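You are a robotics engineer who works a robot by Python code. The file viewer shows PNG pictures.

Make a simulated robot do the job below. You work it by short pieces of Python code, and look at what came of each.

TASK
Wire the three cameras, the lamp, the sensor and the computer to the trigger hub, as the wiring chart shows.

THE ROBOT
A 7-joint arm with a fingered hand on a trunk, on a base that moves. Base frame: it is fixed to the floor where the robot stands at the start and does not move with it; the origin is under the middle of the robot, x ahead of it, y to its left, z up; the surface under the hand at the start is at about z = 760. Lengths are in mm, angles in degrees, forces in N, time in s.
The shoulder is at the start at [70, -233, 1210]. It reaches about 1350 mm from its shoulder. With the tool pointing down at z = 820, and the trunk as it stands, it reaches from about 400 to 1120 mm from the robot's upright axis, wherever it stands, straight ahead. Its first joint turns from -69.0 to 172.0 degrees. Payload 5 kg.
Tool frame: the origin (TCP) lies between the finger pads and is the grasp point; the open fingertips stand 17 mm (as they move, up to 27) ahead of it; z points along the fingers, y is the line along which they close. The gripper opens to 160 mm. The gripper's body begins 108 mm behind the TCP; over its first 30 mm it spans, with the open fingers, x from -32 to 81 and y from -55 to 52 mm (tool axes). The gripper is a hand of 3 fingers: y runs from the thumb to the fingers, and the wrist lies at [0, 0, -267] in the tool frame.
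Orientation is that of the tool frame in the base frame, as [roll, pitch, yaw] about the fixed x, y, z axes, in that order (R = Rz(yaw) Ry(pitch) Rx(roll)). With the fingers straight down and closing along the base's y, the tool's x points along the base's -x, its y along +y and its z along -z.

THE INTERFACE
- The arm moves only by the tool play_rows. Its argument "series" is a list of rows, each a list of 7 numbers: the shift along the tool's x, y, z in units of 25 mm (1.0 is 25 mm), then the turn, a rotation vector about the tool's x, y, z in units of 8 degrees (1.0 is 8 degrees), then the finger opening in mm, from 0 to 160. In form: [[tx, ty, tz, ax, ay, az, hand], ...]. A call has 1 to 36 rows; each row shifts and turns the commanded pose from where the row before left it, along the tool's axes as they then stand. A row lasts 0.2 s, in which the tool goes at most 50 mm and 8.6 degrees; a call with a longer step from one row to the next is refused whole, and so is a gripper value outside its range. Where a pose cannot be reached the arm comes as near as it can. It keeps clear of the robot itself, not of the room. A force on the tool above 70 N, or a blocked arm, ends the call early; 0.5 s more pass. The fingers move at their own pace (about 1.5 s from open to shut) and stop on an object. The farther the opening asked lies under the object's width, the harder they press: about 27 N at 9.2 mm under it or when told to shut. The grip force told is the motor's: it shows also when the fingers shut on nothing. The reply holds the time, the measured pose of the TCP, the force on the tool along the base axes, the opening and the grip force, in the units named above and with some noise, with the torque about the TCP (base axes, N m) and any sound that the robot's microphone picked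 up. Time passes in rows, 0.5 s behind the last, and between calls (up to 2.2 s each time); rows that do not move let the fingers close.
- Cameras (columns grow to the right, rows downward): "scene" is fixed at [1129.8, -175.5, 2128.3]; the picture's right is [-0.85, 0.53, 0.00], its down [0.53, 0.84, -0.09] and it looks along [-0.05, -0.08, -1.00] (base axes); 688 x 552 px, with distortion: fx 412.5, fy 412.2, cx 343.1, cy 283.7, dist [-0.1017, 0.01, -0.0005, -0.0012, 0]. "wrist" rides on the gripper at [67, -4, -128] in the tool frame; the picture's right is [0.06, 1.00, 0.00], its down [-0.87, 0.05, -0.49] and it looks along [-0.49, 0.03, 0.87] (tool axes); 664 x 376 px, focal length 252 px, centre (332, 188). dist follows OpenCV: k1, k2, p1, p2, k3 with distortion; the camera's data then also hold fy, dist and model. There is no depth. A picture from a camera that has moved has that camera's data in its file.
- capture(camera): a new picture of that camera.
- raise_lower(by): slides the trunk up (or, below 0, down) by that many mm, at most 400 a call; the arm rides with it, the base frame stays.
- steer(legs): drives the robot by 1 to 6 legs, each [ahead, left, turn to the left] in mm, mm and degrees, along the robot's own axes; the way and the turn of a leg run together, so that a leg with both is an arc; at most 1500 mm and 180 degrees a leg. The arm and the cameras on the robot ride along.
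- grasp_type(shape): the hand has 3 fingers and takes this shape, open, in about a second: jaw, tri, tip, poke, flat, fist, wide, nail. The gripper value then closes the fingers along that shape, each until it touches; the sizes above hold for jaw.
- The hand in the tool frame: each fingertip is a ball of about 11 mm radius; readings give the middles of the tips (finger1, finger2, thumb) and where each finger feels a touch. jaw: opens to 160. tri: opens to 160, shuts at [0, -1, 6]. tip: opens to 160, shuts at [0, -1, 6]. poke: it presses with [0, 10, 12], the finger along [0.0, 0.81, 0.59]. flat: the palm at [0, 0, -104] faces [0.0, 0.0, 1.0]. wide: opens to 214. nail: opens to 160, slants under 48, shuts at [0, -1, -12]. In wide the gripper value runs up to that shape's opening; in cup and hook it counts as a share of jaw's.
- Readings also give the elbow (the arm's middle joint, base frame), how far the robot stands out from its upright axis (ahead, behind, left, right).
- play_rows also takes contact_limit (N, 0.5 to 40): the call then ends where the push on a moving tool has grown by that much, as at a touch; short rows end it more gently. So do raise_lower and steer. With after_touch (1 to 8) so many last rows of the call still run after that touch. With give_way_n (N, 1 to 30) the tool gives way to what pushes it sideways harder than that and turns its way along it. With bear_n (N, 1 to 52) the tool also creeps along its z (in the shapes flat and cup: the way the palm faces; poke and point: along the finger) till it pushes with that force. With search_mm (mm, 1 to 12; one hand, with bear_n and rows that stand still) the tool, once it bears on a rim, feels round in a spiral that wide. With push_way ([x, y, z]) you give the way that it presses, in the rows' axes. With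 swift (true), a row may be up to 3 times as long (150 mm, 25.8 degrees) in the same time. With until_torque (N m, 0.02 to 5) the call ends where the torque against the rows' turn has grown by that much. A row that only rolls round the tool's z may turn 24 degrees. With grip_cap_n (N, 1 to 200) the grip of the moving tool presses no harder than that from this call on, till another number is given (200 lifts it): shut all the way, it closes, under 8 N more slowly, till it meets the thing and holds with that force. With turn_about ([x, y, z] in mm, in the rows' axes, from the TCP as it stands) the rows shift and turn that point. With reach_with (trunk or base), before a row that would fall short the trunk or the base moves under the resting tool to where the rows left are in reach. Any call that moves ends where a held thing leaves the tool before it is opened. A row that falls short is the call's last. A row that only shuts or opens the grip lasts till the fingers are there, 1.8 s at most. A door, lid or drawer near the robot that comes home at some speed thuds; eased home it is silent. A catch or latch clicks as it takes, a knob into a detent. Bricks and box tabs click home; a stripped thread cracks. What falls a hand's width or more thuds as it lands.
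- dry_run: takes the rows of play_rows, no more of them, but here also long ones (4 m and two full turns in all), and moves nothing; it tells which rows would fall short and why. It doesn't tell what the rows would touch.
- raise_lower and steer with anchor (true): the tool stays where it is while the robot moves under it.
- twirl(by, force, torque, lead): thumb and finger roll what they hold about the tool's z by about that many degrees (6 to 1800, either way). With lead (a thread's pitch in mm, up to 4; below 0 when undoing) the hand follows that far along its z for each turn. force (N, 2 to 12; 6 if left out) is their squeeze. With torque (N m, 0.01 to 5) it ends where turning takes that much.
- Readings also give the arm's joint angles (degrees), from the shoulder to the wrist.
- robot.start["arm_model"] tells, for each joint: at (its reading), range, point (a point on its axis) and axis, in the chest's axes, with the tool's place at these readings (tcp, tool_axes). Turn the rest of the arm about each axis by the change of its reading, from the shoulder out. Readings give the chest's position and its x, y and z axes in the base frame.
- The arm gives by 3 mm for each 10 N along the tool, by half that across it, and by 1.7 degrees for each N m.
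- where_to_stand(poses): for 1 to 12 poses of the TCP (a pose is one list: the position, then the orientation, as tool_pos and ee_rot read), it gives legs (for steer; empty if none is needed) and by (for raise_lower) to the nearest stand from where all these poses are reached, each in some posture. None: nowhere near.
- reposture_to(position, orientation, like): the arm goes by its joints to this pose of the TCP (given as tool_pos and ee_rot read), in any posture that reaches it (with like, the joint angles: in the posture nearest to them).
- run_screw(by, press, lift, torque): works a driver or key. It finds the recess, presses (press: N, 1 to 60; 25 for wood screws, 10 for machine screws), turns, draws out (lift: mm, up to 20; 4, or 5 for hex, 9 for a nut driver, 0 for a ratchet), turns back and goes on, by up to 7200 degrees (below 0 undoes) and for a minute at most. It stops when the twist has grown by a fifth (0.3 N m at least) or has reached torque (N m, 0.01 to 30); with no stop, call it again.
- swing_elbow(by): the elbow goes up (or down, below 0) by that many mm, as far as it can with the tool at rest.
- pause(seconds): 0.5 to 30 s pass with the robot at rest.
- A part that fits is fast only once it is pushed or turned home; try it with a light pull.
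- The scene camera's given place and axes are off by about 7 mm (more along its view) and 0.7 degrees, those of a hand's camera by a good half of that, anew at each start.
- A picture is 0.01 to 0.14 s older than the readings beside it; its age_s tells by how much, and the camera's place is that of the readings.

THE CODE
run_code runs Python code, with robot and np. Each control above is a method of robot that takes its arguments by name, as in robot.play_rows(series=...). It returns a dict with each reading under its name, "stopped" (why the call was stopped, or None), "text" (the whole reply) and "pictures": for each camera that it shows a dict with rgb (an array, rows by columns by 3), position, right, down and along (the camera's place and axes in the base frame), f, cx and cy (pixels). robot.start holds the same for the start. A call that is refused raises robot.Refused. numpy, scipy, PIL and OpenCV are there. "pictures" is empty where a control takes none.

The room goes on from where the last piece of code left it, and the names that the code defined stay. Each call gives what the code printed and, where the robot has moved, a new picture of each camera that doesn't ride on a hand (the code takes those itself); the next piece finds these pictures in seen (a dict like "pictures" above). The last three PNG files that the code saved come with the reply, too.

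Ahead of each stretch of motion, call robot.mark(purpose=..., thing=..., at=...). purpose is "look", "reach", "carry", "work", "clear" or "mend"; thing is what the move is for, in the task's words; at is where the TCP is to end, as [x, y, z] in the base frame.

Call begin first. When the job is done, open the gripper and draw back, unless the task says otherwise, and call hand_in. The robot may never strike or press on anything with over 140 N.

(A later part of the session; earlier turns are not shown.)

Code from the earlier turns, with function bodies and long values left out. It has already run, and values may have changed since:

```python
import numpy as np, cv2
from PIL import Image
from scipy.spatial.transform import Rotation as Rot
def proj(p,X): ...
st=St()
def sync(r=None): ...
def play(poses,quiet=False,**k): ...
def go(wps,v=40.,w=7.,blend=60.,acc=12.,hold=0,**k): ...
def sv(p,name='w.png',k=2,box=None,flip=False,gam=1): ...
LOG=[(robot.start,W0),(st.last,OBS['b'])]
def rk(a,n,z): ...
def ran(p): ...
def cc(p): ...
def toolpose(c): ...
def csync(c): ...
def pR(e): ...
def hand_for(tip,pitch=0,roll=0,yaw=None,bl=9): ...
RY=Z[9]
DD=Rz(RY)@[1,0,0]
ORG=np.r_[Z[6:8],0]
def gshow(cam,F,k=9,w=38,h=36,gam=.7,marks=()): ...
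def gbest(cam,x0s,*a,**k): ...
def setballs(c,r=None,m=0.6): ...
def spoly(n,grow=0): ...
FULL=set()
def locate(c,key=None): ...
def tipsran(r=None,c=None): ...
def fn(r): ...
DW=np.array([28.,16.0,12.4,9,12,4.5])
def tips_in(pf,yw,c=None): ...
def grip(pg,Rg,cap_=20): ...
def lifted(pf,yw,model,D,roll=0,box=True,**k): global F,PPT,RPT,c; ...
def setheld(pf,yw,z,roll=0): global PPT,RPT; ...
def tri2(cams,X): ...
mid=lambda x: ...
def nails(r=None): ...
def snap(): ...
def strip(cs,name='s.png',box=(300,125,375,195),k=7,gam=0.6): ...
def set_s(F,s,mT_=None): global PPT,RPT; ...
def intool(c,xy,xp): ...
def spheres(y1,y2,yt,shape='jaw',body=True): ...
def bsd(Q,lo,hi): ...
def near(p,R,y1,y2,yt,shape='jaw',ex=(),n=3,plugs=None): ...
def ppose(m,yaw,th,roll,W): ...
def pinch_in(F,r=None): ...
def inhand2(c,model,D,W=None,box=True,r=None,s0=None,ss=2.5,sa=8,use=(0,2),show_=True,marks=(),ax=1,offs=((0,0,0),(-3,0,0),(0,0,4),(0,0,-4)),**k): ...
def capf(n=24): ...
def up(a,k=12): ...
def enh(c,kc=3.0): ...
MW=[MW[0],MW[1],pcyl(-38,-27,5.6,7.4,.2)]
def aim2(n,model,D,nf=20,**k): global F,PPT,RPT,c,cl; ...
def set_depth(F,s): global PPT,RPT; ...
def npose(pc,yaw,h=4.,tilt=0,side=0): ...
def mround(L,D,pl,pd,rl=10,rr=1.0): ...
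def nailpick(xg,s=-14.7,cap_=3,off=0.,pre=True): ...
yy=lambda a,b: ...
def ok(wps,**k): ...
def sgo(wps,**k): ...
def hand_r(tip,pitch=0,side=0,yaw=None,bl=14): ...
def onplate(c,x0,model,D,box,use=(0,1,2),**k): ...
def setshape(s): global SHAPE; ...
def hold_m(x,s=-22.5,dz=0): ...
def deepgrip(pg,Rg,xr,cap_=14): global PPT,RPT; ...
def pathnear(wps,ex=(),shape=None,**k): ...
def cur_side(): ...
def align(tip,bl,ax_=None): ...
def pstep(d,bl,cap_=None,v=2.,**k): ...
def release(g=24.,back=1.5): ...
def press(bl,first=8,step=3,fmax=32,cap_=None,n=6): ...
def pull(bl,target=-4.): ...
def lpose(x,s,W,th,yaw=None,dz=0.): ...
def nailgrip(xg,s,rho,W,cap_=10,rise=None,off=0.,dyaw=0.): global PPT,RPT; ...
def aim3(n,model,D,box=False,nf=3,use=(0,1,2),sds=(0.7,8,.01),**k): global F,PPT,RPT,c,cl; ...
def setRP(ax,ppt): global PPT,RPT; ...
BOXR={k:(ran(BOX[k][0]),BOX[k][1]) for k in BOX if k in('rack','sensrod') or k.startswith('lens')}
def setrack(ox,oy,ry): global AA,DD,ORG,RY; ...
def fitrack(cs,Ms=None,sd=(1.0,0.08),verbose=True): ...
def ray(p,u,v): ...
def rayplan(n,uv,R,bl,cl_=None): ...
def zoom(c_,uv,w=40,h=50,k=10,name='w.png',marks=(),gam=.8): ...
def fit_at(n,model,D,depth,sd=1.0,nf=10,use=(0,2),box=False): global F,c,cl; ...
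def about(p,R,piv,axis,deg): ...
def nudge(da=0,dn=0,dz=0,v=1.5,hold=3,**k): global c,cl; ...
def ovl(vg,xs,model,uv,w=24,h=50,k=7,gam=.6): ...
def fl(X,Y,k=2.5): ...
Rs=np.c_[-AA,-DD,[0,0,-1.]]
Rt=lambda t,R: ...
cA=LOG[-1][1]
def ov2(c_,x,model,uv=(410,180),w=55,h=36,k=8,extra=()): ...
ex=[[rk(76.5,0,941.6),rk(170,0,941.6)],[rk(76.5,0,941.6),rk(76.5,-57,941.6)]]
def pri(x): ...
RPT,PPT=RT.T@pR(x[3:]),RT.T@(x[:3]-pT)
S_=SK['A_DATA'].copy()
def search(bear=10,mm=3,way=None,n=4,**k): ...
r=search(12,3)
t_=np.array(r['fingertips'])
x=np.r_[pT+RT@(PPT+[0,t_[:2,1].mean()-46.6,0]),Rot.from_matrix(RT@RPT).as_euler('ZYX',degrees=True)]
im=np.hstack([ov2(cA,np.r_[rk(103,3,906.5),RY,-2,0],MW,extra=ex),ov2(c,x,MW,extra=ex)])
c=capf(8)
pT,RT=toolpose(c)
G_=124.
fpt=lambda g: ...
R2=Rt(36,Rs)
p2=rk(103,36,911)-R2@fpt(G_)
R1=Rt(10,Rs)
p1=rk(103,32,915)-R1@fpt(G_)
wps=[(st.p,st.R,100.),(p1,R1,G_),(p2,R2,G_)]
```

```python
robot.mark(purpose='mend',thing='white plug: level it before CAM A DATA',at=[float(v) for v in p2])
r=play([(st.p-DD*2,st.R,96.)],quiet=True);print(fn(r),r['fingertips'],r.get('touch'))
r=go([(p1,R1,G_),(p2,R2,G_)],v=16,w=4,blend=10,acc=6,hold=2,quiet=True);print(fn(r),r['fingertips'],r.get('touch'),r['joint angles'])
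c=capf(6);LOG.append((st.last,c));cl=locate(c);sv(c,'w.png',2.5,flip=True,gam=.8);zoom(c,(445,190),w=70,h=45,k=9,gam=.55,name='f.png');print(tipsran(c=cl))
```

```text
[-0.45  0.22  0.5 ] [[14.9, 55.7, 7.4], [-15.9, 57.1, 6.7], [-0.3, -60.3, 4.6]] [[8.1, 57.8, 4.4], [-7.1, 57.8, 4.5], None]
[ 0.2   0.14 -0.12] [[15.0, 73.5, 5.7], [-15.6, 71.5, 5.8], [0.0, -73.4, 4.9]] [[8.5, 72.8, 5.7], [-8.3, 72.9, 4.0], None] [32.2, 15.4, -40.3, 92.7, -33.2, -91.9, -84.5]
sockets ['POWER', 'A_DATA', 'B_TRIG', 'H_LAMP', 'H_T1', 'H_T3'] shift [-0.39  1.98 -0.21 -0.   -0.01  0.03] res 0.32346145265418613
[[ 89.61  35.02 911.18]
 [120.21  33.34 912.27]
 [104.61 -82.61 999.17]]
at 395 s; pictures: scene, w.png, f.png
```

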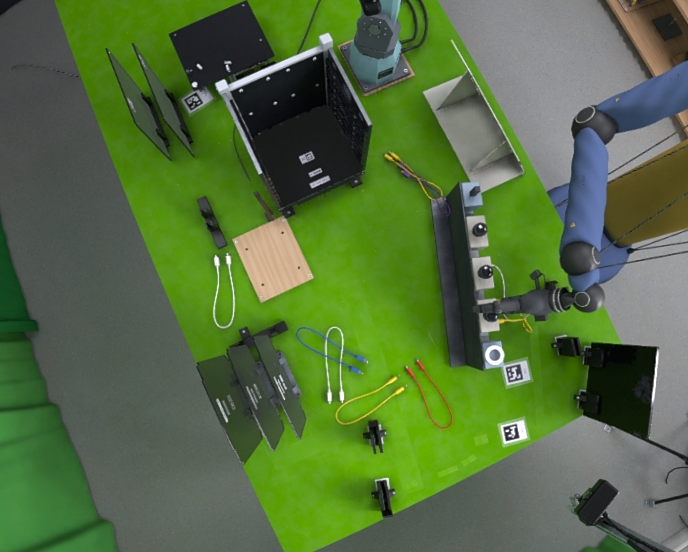

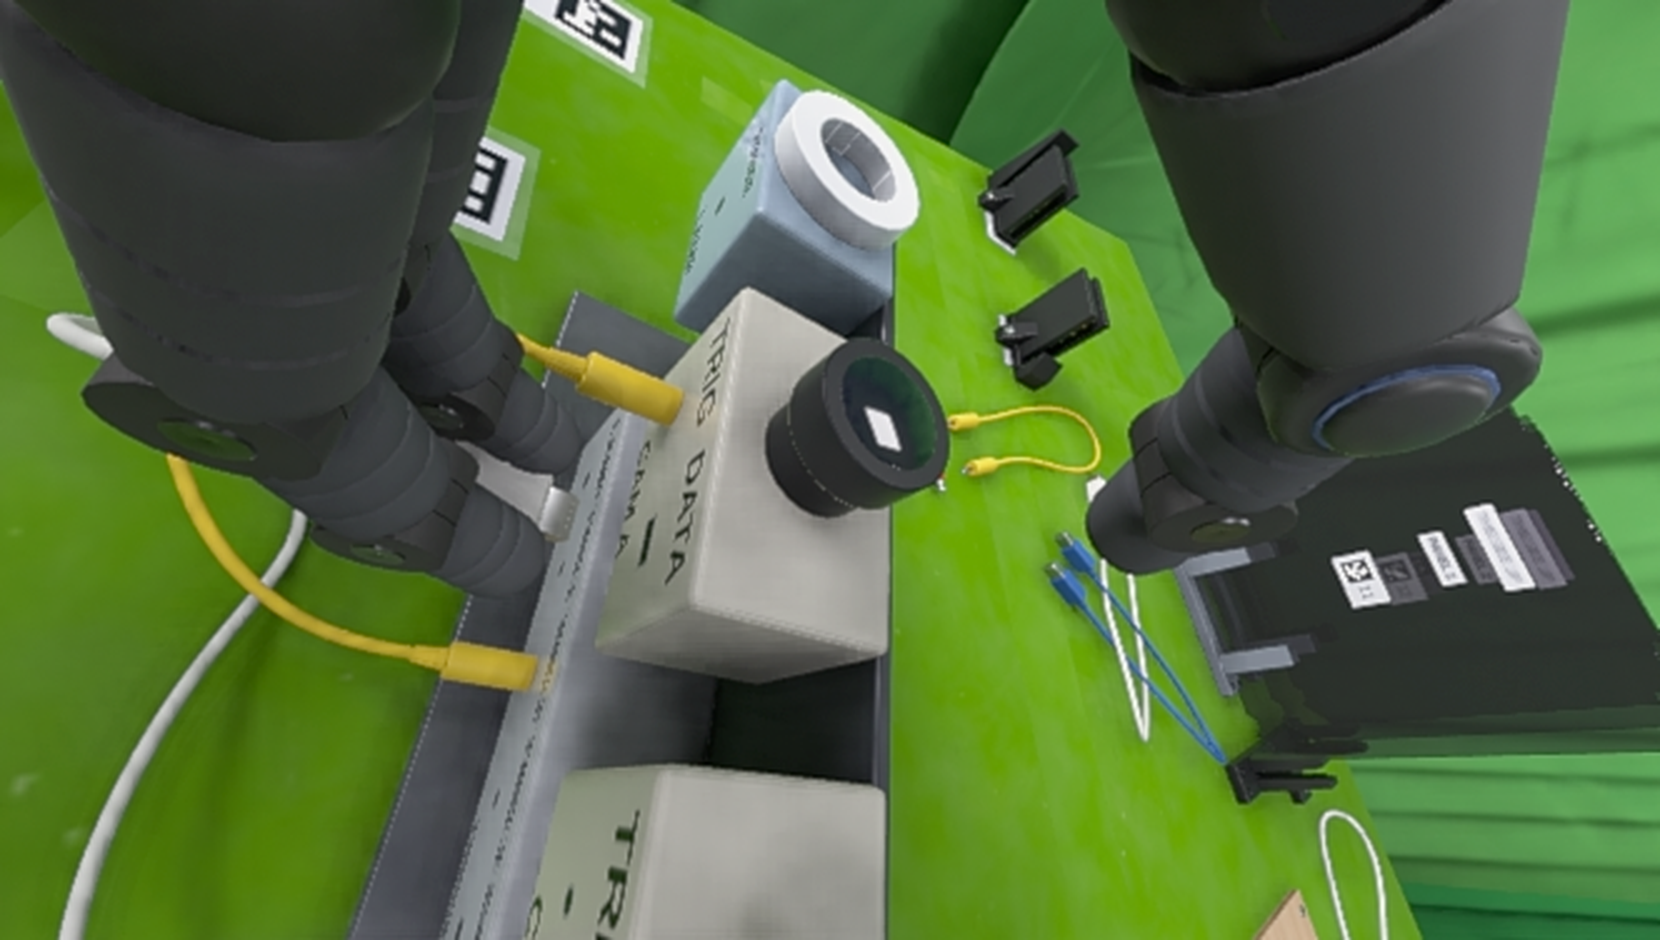

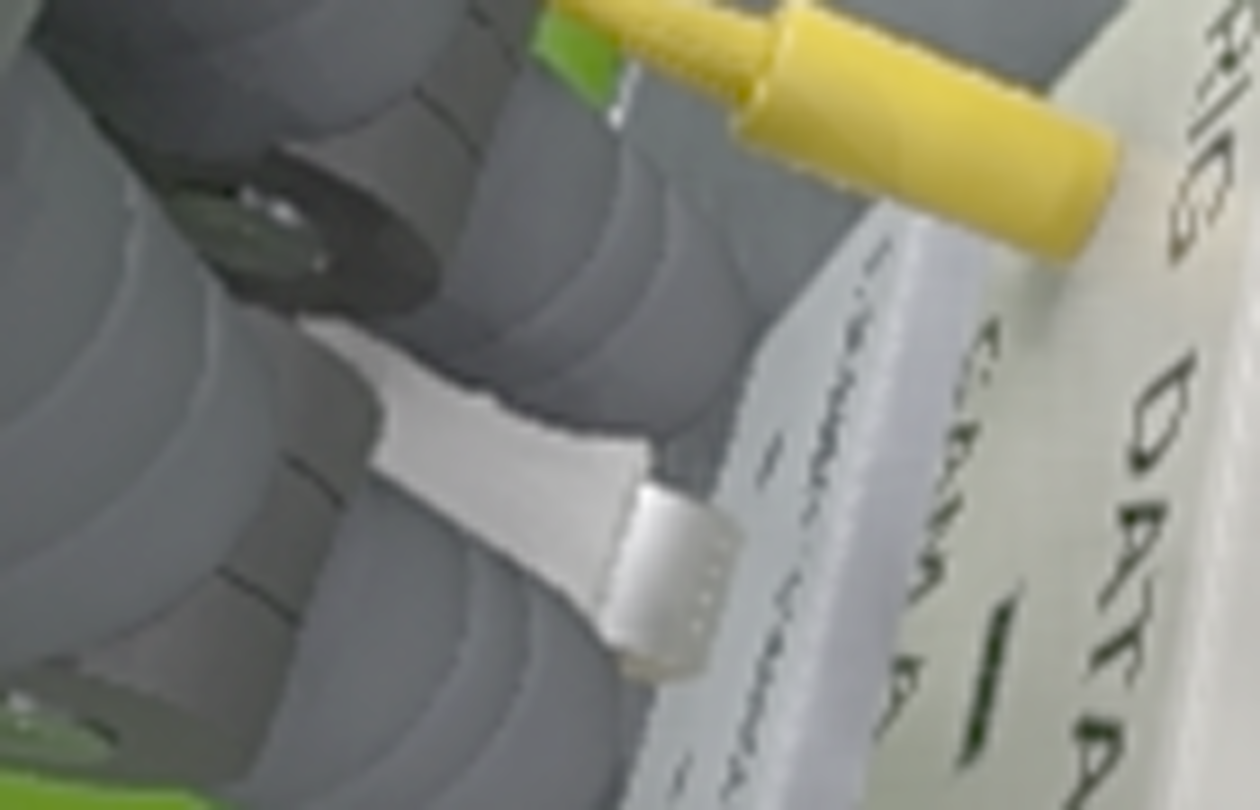

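```python
vg=cc(cl);pT,RT=toolpose(cl);setballs(cl,m=0.)
t_=np.array(st.last['fingertips']);mid_=pT+RT@np.r_[0,t_[:2,1:].mean(0)]
xs=[np.r_[mid_+pR([RY,p_,0])@[s_,0,h_],RY,p_,0] for p_,s_,h_ in((0,5,-2),(15,5,-2),(30,5,-2))]
Image.fromarray(np.vstack([np.hstack([ov2(cl,x,MW,uv=(460,180),w=45,h=30,k=7) for x in xs])])).save('w.png')
def pri(x):
    R=pR(x[3:]);m=R.T@(mid_-x[:3]);return [m[1]/0.3,(x[3]-RY)/2.,(x[4]-10)/25,x[5]/3]
for x0 in xs:
    F=gbest(vg,[x0],MW,DW,pri,box=True,use=(0,1));x=F['x'];print('sc %.0f'%F['sc'],ran(x[:3]),x[3:]-[RY,0,0],F['sd'],pR(x[3:]).T@(mid_-x[:3]))
F=gbest(vg,xs,MW,DW,pri,box=True,use=(0,1))
Image.fromarray(gshow(vg,F,k=10,w=45,h=30)).save('f.png')
```

```text
sc 30 [104.39  28.67 904.9 ] [-0.29  9.1  -0.11] [0.34 0.24 1.02 0.91 1.38 2.31] [-6.52  0.18  5.87]
sc 18 [103.77  29.35 908.32] [ -3.82   9.88 -12.64] [0.17 0.14 0.47 0.65 1.2  0.75] [-5.39 -0.05  2.56]
sc 22 [104.72  32.87 908.38] [ 0.72 38.06  4.79] [0.23 0.24 0.71 0.52 0.41 0.94] [-3.1   0.06  1.82]
at 395 s; pictures: w.png, f.png
```

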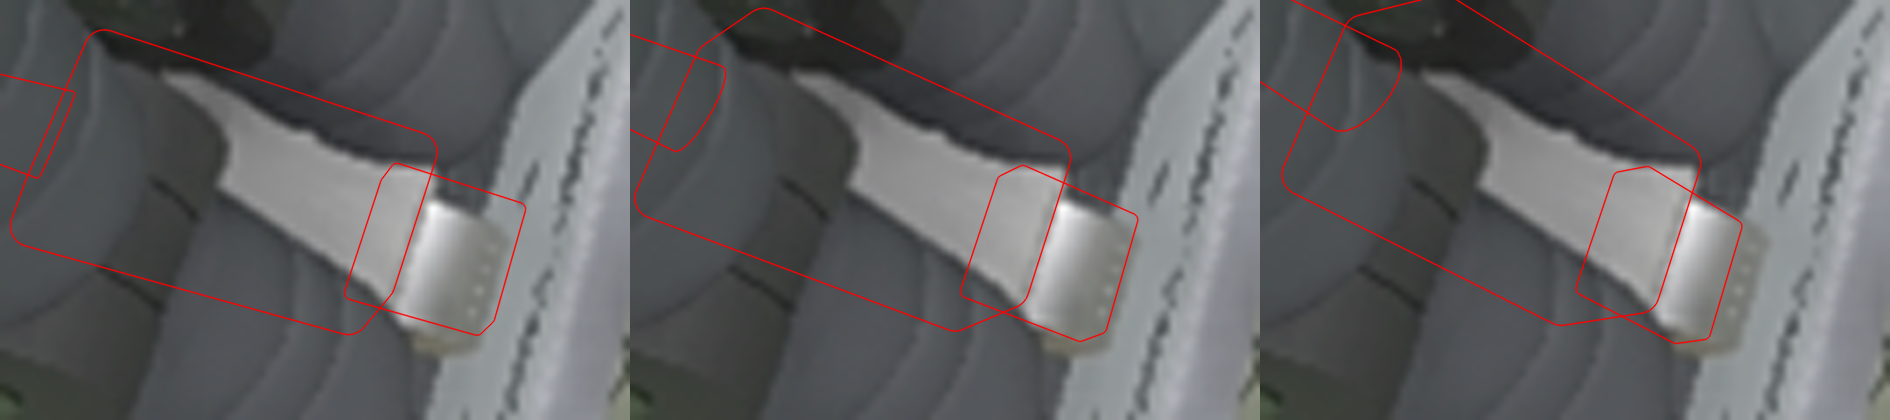

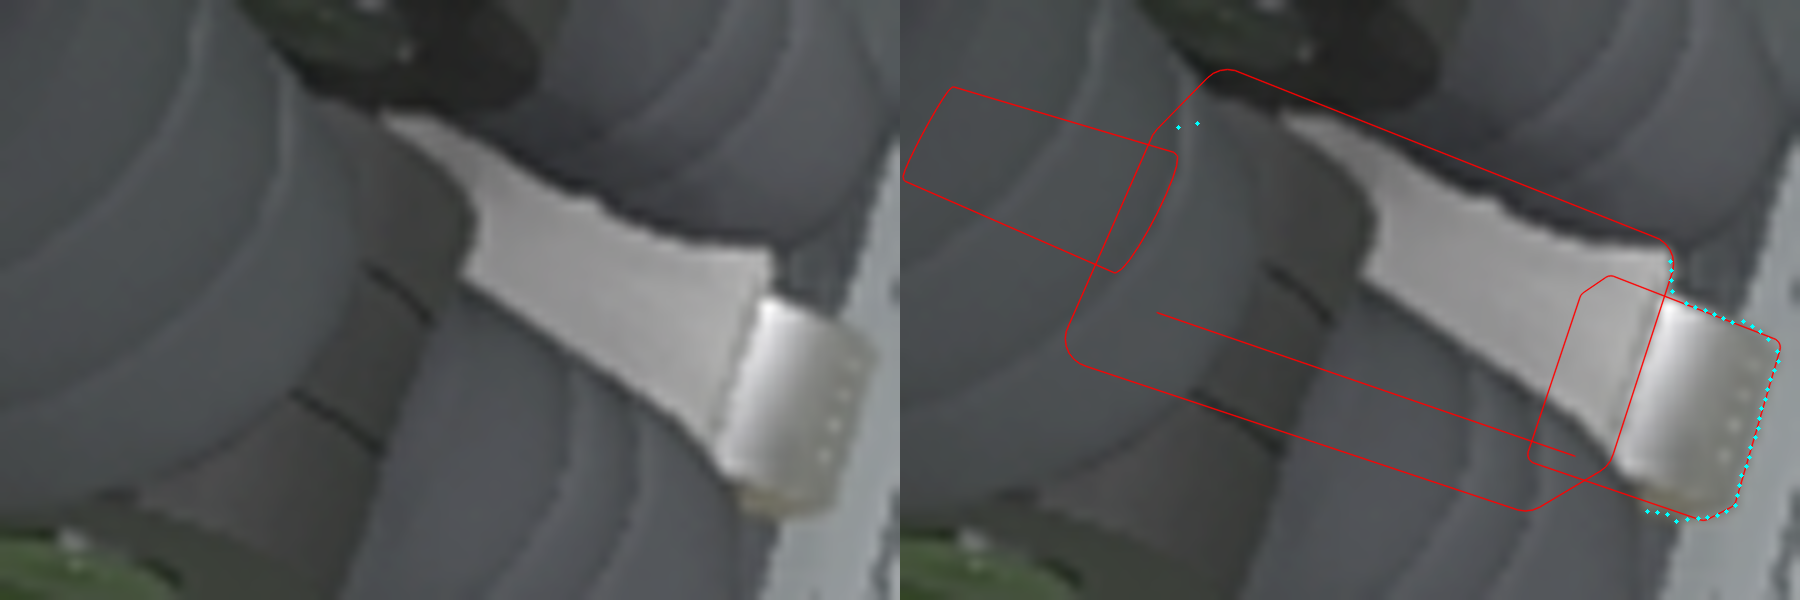

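```python
F=gbest(vg,[xs[0]],MW,DW,pri,box=True,use=(0,1));x=F['x'];RPT,PPT=RT.T@pR(x[3:]),RT.T@(x[:3]-pT);csync(cl)
p1,R1=hand_for(S_-DD*3.5+[0,0,-.3],pitch=1.5,bl=9)
print(near(p1,R1,72.5,72.5,-73,'jaw',n=3),near(p1+DD*9.5,R1,72.5,72.5,-73,'jaw',n=3))
r=sgo([(p1,R1,None)],v=7,w=3,acc=4,hold=2,quiet=True);print(fn(r),r['fingertips'],r.get('touch'))
c=capf(12);LOG.append((st.last,c));FULL.add('A_DATA');cl=locate(c);vg=cc(cl);pT,RT=toolpose(cl);setballs(cl,m=0.)
t_=np.array(st.last['fingertips']);mid_=pT+RT@np.r_[0,t_[:2,1:].mean(0)]
x0=np.r_[pT+RT@PPT,Rot.from_matrix(RT@RPT).as_euler('ZYX',degrees=True)]
F=gbest(vg,[x0],MW,DW,pri,box=True,use=(0,1));x=F['x'];print('sc %.0f'%F['sc'],ran(x[:3]+pR(x[3:])@[9,0,0]),x[3:]-[RY,0,0],F['sd'],pR(x[3:]).T@(mid_-x[:3]),ran(x0[:3]+pR(x0[3:])@[9,0,0]))
Image.fromarray(gshow(vg,F,k=10,w=45,h=30,marks=proj(vg,spoly('A_DATA'))[:-1])).save('f.png')
```

```text
[(8.8, 'tops', 'f1nail'), (10.7, 'A_TRIG', 'f20.5'), (29.0, 'lens124', 'f20.0')] [(-0.7, 'tops', 'f1nail'), (10.3, 'A_TRIG', 'f21.0'), (22.5, 'lens124', 'f20.0')]
4 clear (66, 'lens124') | every row is in reach
[ 0.38 -0.2  -0.14] [[15.0, 73.5, 5.7], [-15.6, 71.5, 5.8], [-0.7, -74.4, 5.5]] [[8.4, 73.1, 3.9], [-8.5, 73.4, 3.6], None]
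sockets ['POWER', 'B_TRIG', 'H_T3'] shift [-1.35  0.47  0.72 -0.02  0.01  0.04] res 0.07774750937556973
sc 12 [102.39   4.99 908.05] [-2.48  0.15  0.05] [0.48 0.22 1.   1.51 2.92 2.87] [-5.25  0.19  4.53] [103.12   3.86 906.31]
at 397 s; pictures: scene, f.png
```

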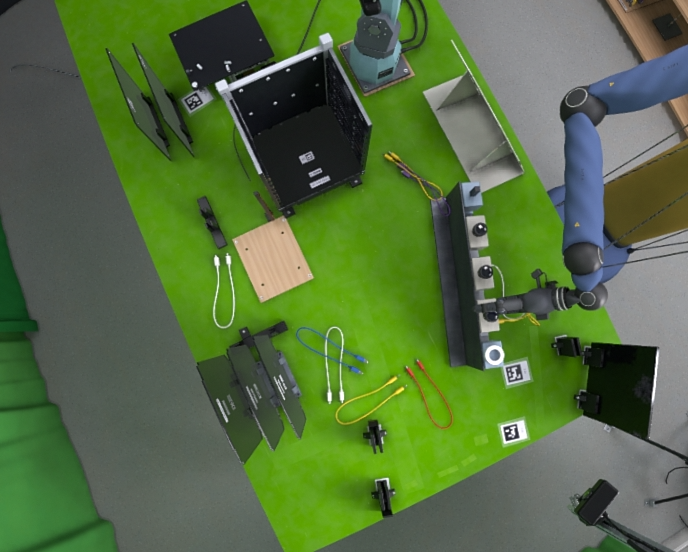

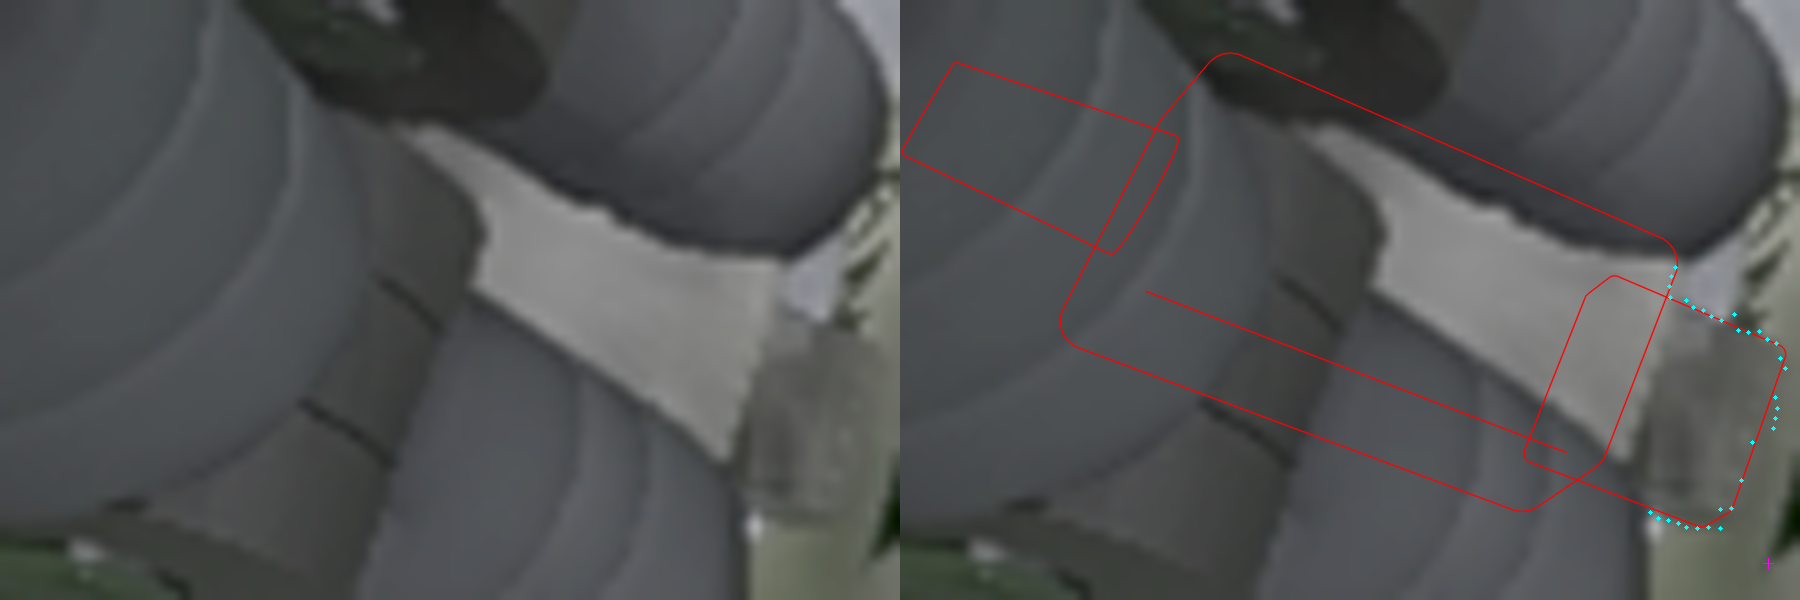

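```python
FULL.discard('A_DATA');cl=locate(c);vg=cc(cl);pT,RT=toolpose(cl)
x0=np.r_[pT+RT@PPT,Rot.from_matrix(RT@RPT).as_euler('ZYX',degrees=True)];print(ran(x0[:3]+pR(x0[3:])@[9,0,0]),x0[3:])
uv=proj(vg,S_)[0];print(uv)
im=np.hstack([zoom(c,(uv[0]+6,uv[1]),w=26,h=24,k=16,name=None,gam=.8),ov2(cl,x0,MW,uv=(int(uv[0]+6),int(uv[1])),w=26,h=24,k=16,extra=[spoly('A_DATA')])])
Image.fromarray(im).save('f.png');print(np.abs(c['rgb'][150:200,450:490].astype(int)-LOG[-2][1]['rgb'][150:200,450:490]).mean())
```

```text
sockets ['POWER', 'B_TRIG', 'H_T3'] shift [-1.35  0.47  0.72 -0.02  0.01  0.04] res 0.07774750937556973
[103.12   3.86 906.31] [-26.18   1.65   0.24]
[429.19 165.47]
4.441333333333334
at 397 s; pictures: f.png
```

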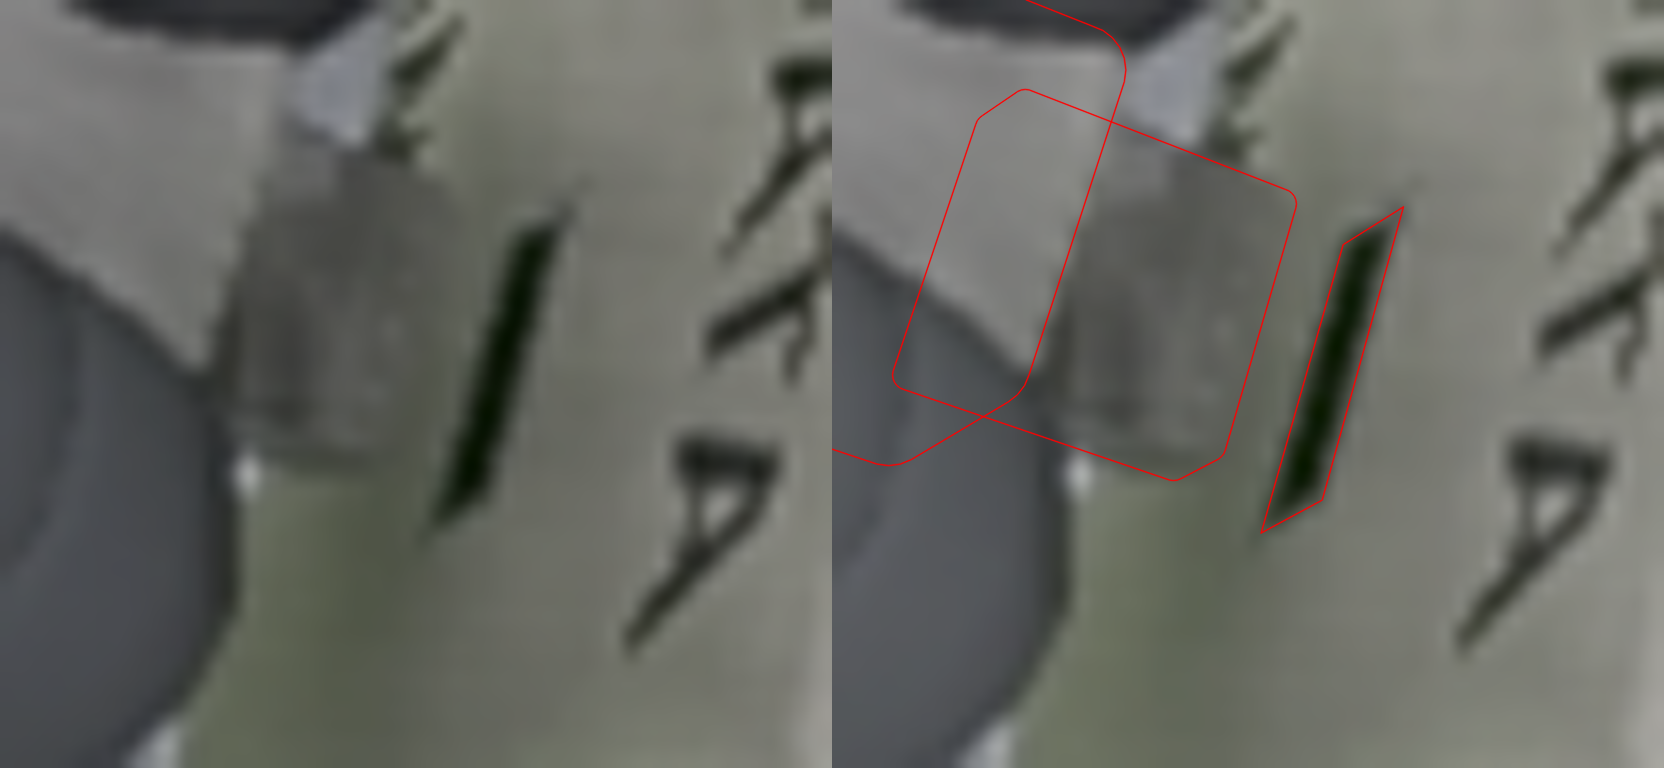

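```python
robot.mark(purpose='work',thing='white plug into CAM A DATA',at=[float(v) for v in st.p+DD*10])
r=go([(st.p+DD*10+[0,0,.2],None,None)],v=1,acc=1,hold=2,contact_limit=3.,quiet=True);print(fn(r),r.get('touch'),r.get('heard'))
c=capf(6);LOG.append((st.last,c));cl=locate(c);vg=cc(cl);pT,RT=toolpose(cl)
x0=np.r_[pT+RT@PPT,Rot.from_matrix(RT@RPT).as_euler('ZYX',degrees=True)];print(ran(x0[:3]+pR(x0[3:])@[9,0,0]),x0[3:])
im=np.hstack([zoom(c,(441,167),w=26,h=24,k=16,name=None,gam=.8),ov2(cl,x0,MW,uv=(441,167),w=26,h=24,k=16,extra=[spoly('A_DATA')])])
Image.fromarray(im).save('f.png')
```

```text
time_s: 399.4
tool_pos: [752.9, 11.0, 965.3]
ee_rot: [-136.4, 0.5, -115.9]
wrist_force: [-2.5, 2.4, -1.1]
moment: [0.09, 0.11, -0.05]
width: 125.5
finger_force: 0.0
shape: nail
fingertips: [[15.3, 72.4, 7.1], [-14.9, 73.5, 5.6], [-0.7, -74.4, 5.5]]
touch: [[7.6, 73.7, 4.4], [-8.1, 74.2, 3.9], -]
joint angles: [38.7, 21.6, -53.6, 93.4, -29.2, -88.5, -76.9]
elbow: [270.9, -308.3, 1126.6]
joints allow a turn about the tool's z of: [330.0, -200.0]
trunk travel left (down, up): [-921.0, 19.0]
robot x, y, heading: [-151.3, 103.6, -0.1]
stands out: [974.0, 280.0, 280.0, 512.0]
chest position: [-142.5, 99.6, 1530.1]
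chest axes: [[1.0, -0.0011, -0.0043], [0.0011, 1.0, 0.0027], [0.0043, -0.0027, 1.0]]
stopped in row 12: the force on the tool changed by as much as was asked; the commanded pose now lies on the row's line, as far along as the tool got
[ 1.04  3.31 -1.1 ] [[7.6, 73.7, 4.4], [-8.1, 74.2, 3.9], None] None
sockets ['POWER', 'B_TRIG', 'H_T3'] shift [-1.34  1.27  0.38 -0.03  0.01  0.  ] res 0.027784607480043633
[103.32  -3.06 906.28] [-26.21   1.99   0.34]
at 399 s; pictures: scene, f.png
```

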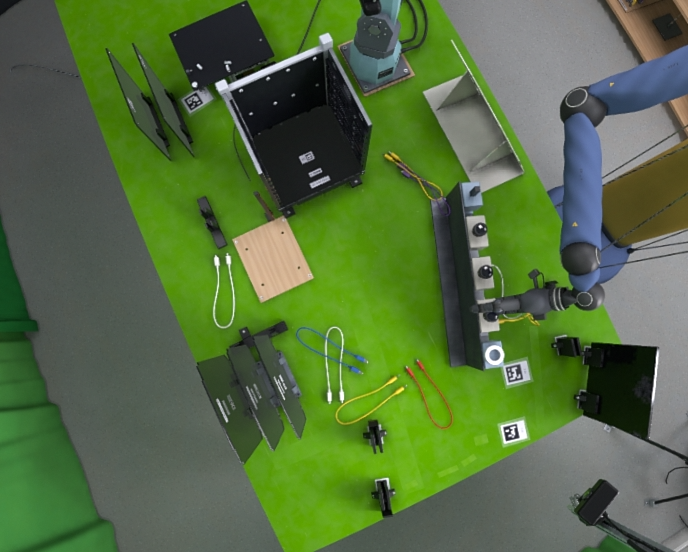

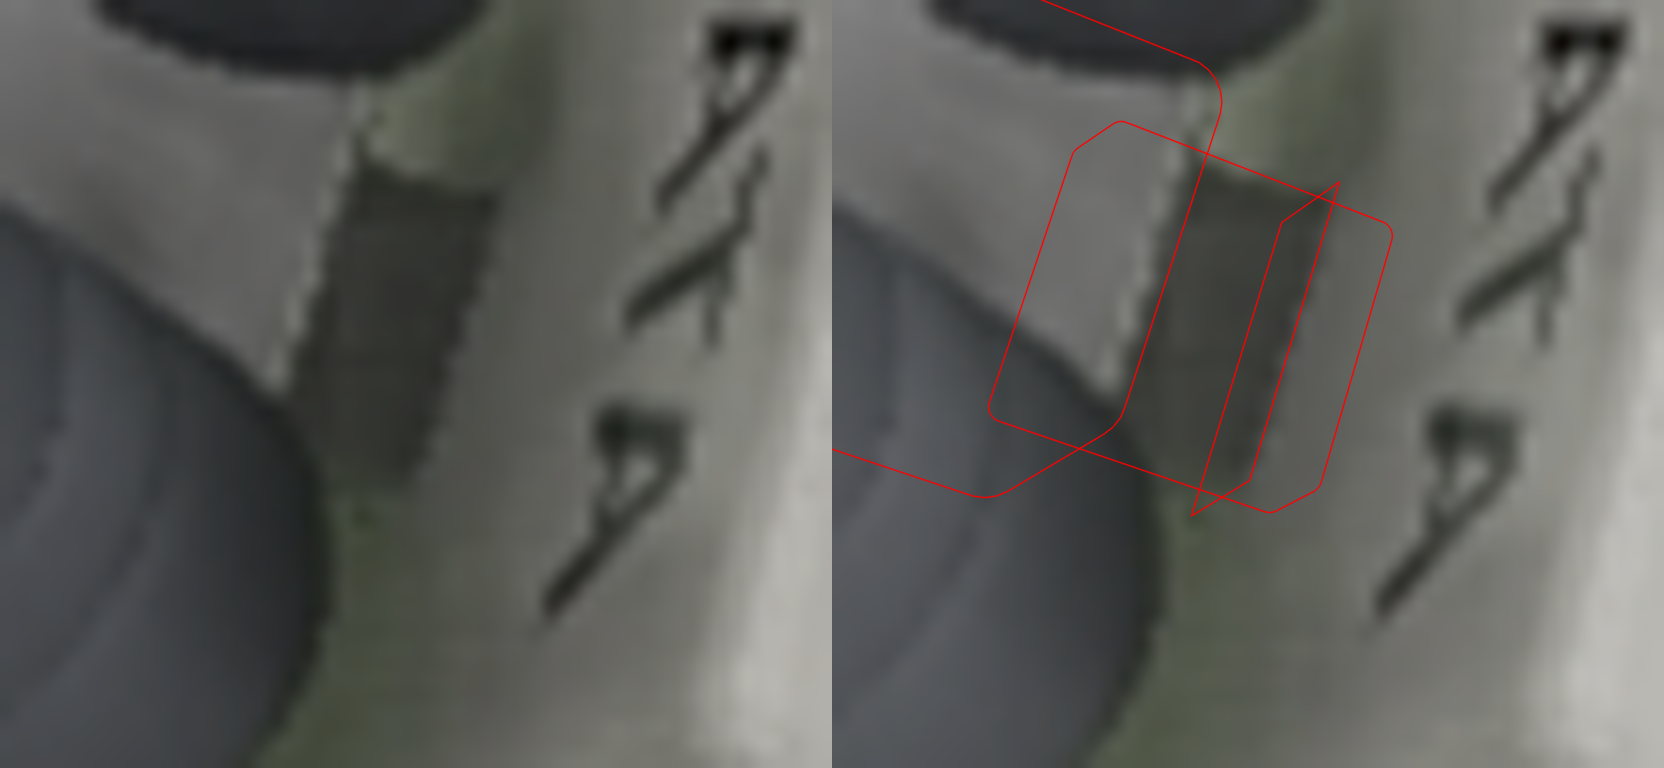

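```python
cs=[c]
cs.append(nudge(da=0.2,dn=4.5,dz=-0.3,v=1.5,hold=2));print(st.last['fingertips'],tipsran(c=cl)[:2])
Image.fromarray(np.hstack([zoom(x_,(441,167),w=26,h=24,k=14,name=None,gam=.7) for x_ in cs])).save('f.png')
```

```text
t 401.1 F [ 1.4  6.9 -1.1] gf 0.2 tcp [103.8 -39.3 967.7] cmd [102.2 -39.4 965. ] [[9.0, 74.2, 3.7], [-7.5, 73.7, 4.4], None] None
[[15.3, 74.4, 6.2], [-14.5, 74.4, 6.3], [-0.7, -74.4, 5.5]] [[ 88.5   10.6  912.09]
 [118.3   10.79 912.28]]
at 401 s; pictures: scene, f.png
```

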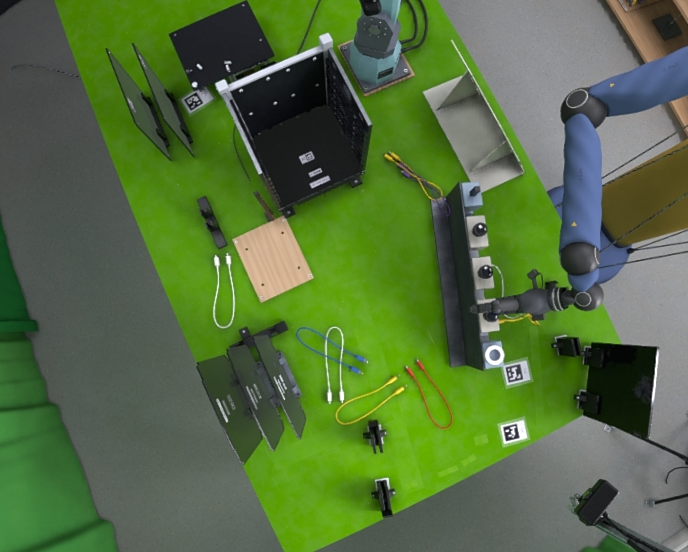

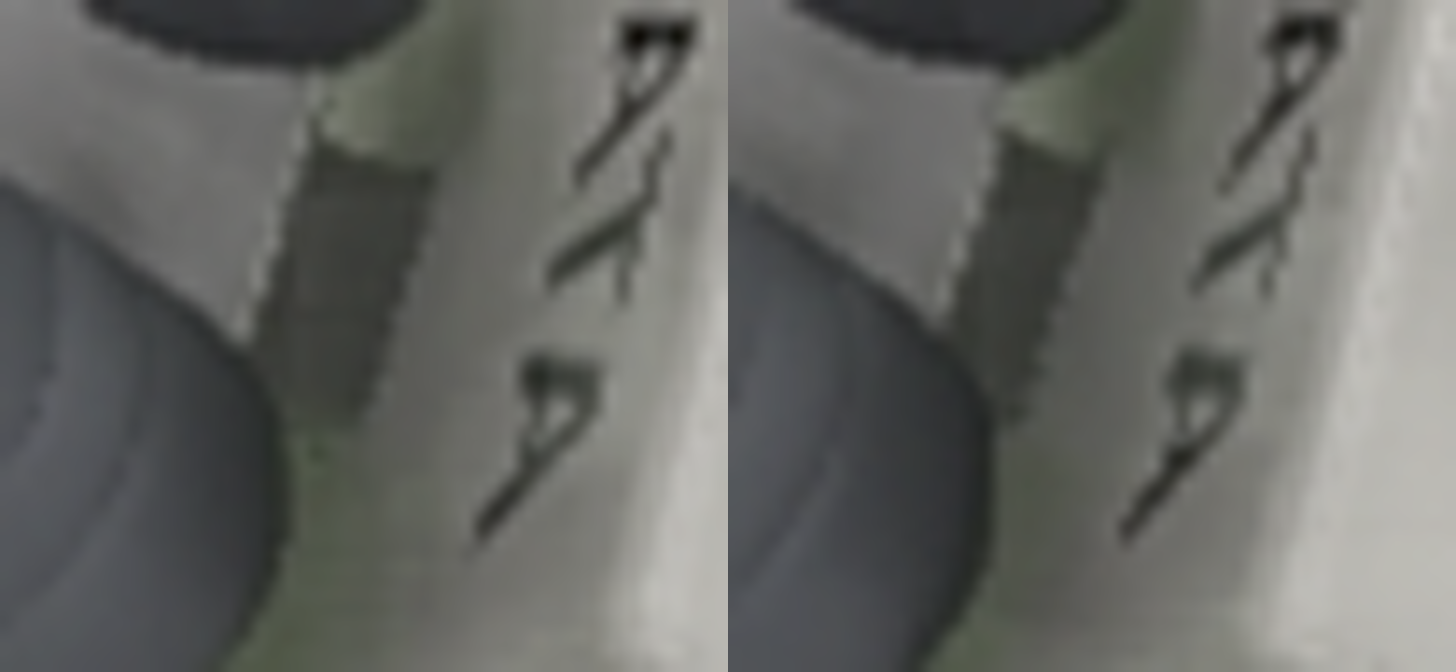

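```python
cs.append(nudge(da=0.5,dn=2.5,dz=-0.3,v=1.5,hold=2));print(st.last['fingertips'],tipsran(c=cl)[:2])
Image.fromarray(np.hstack([zoom(x_,(441,167),w=20,h=24,k=14,name=None,gam=.7) for x_ in cs])).save('f.png')
```

```text
t 402.1 F [-0.  10.7 -0.2] gf 0.0 tcp [104.  -40.1 967. ] cmd [102.7 -41.9 964.7] [[7.3, 74.0, 3.3], [-7.9, 73.8, 3.6], None] None
[[15.0, 73.3, 5.7], [-14.5, 74.4, 6.3], [-0.7, -74.4, 5.5]] [[ 88.75   9.68 912.98]
 [118.25  10.44 912.  ]]
at 402 s; pictures: scene, f.png
```

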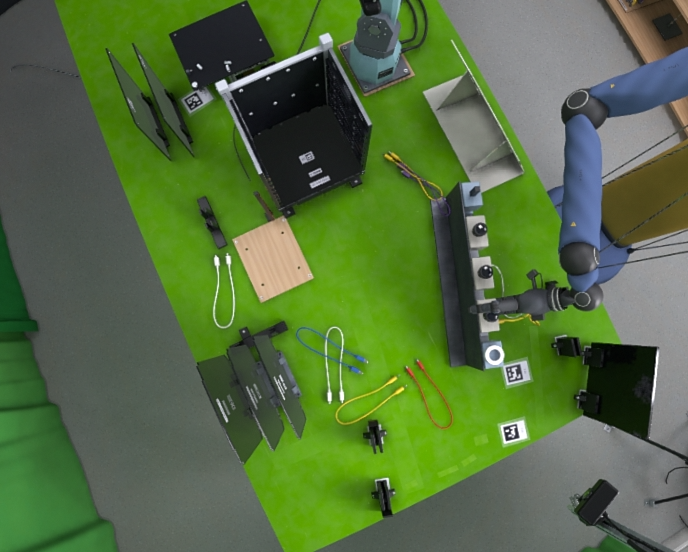

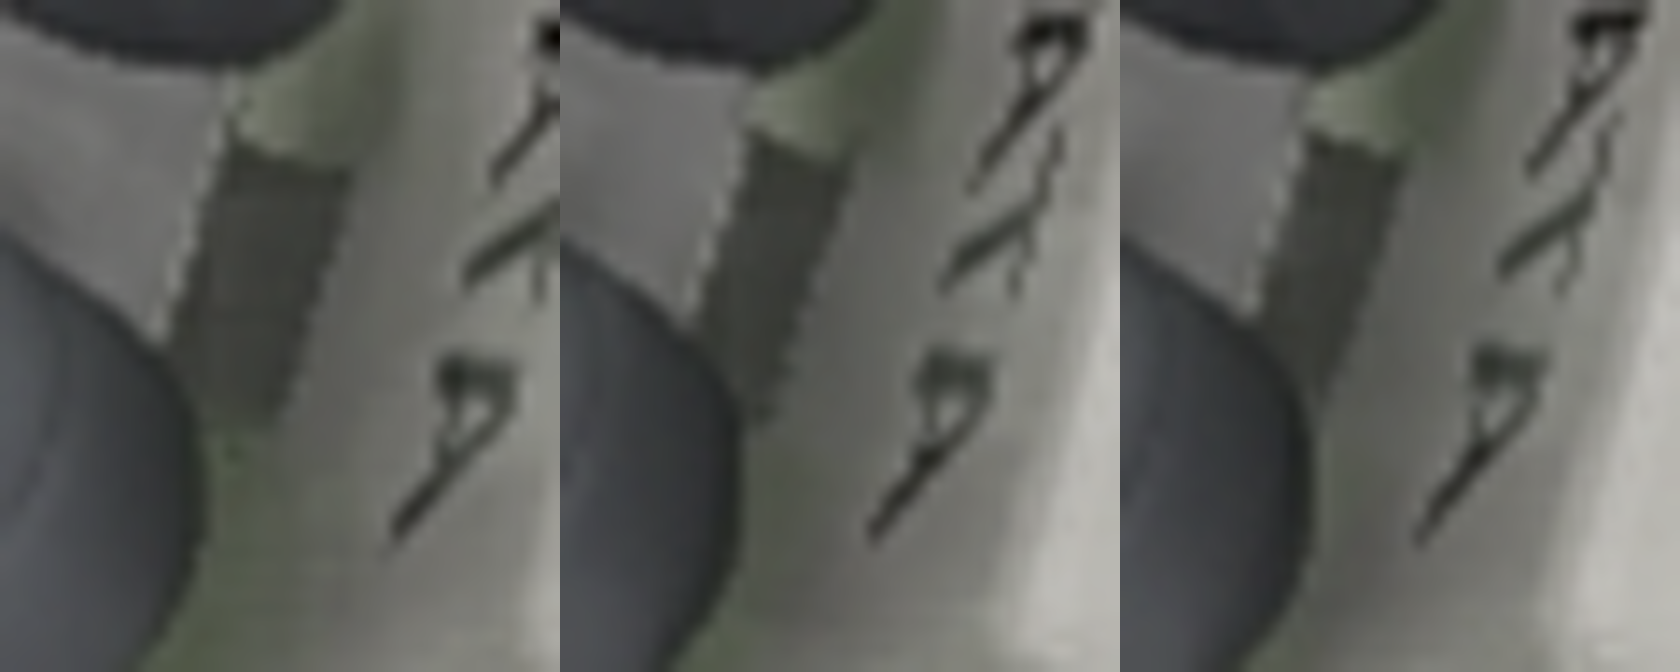

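```python
robot.mark(purpose='clear',thing='white plug in CAM A DATA',at=[float(v) for v in st.p-DD*5+[0,0,16]])
cs=[c]
r=go([(st.p-DD*4.8,None,None)],v=3,acc=3,quiet=True)
cs.append(nudge(dz=5,v=1.5,hold=1));print(st.last['fingertips'],tipsran(c=cl)[:2])
Image.fromarray(np.hstack([zoom(x_,(446,170),w=28,h=26,k=14,name=None,gam=.7) for x_ in cs])).save('f.png')
```

```text
t 404.1 F [ 1.2  3.5 -7.1] gf 0.0 tcp [103.9 -38.3 969.5] cmd [102.7 -37.1 969.7] [[7.7, 73.0, 5.5], [-8.0, 73.4, 4.8], None] None
[[15.3, 71.7, 6.3], [-15.1, 72.0, 6.0], [0.3, -73.4, 5.2]] [[ 88.54   9.12 915.33]
 [118.93   9.8  915.51]]
at 404 s; pictures: scene, f.png
```

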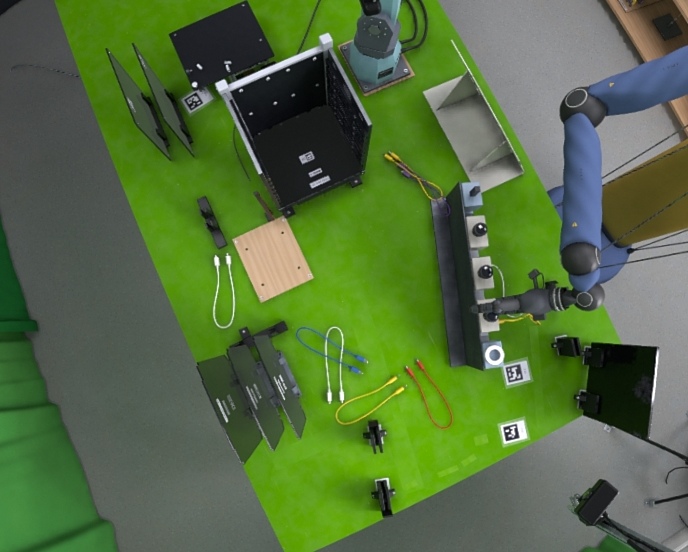

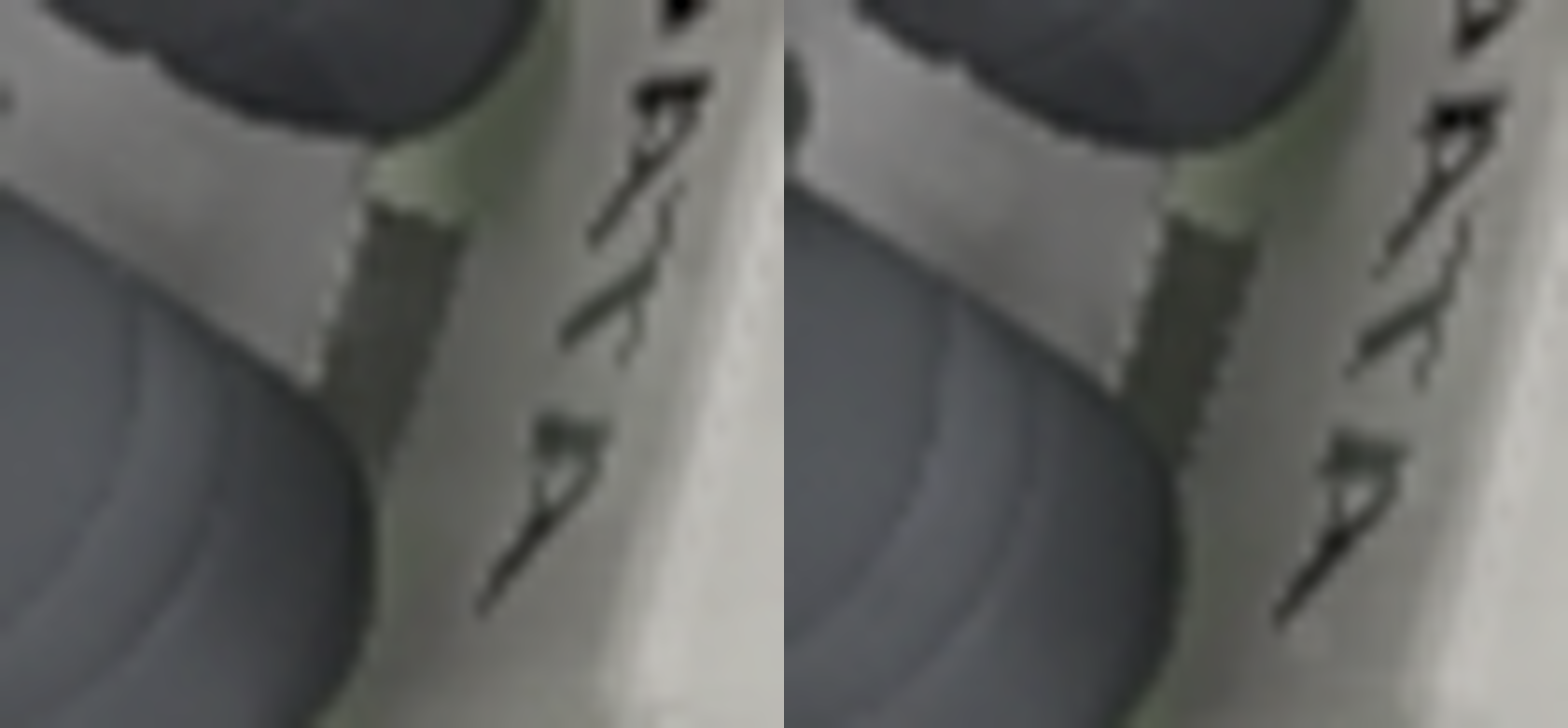

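```python
cs=[c]
cs.append(nudge(dz=6,dn=-0.5,v=1.5,hold=1));print(st.last['fingertips'],tipsran(c=cl)[:2])
Image.fromarray(np.hstack([zoom(x_,(452,172),w=34,h=30,k=12,name=None,gam=.7) for x_ in cs])).save('f.png')
```

```text
t 405.8 F [-0.7  2.6  0.3] gf 0.1 tcp [103.8 -38.7 978.9] cmd [102.7 -36.6 975.7] [[14.6, 64.3, 12.9], [-15.0, 63.3, 13.8], None] None
[[15.3, 71.1, 7.2], [-15.3, 70.3, 7.3], [0.3, -73.8, 5.1]] [[ 88.27   7.66 924.62]
 [118.88   7.36 925.24]]
at 406 s; pictures: scene, f.png
```

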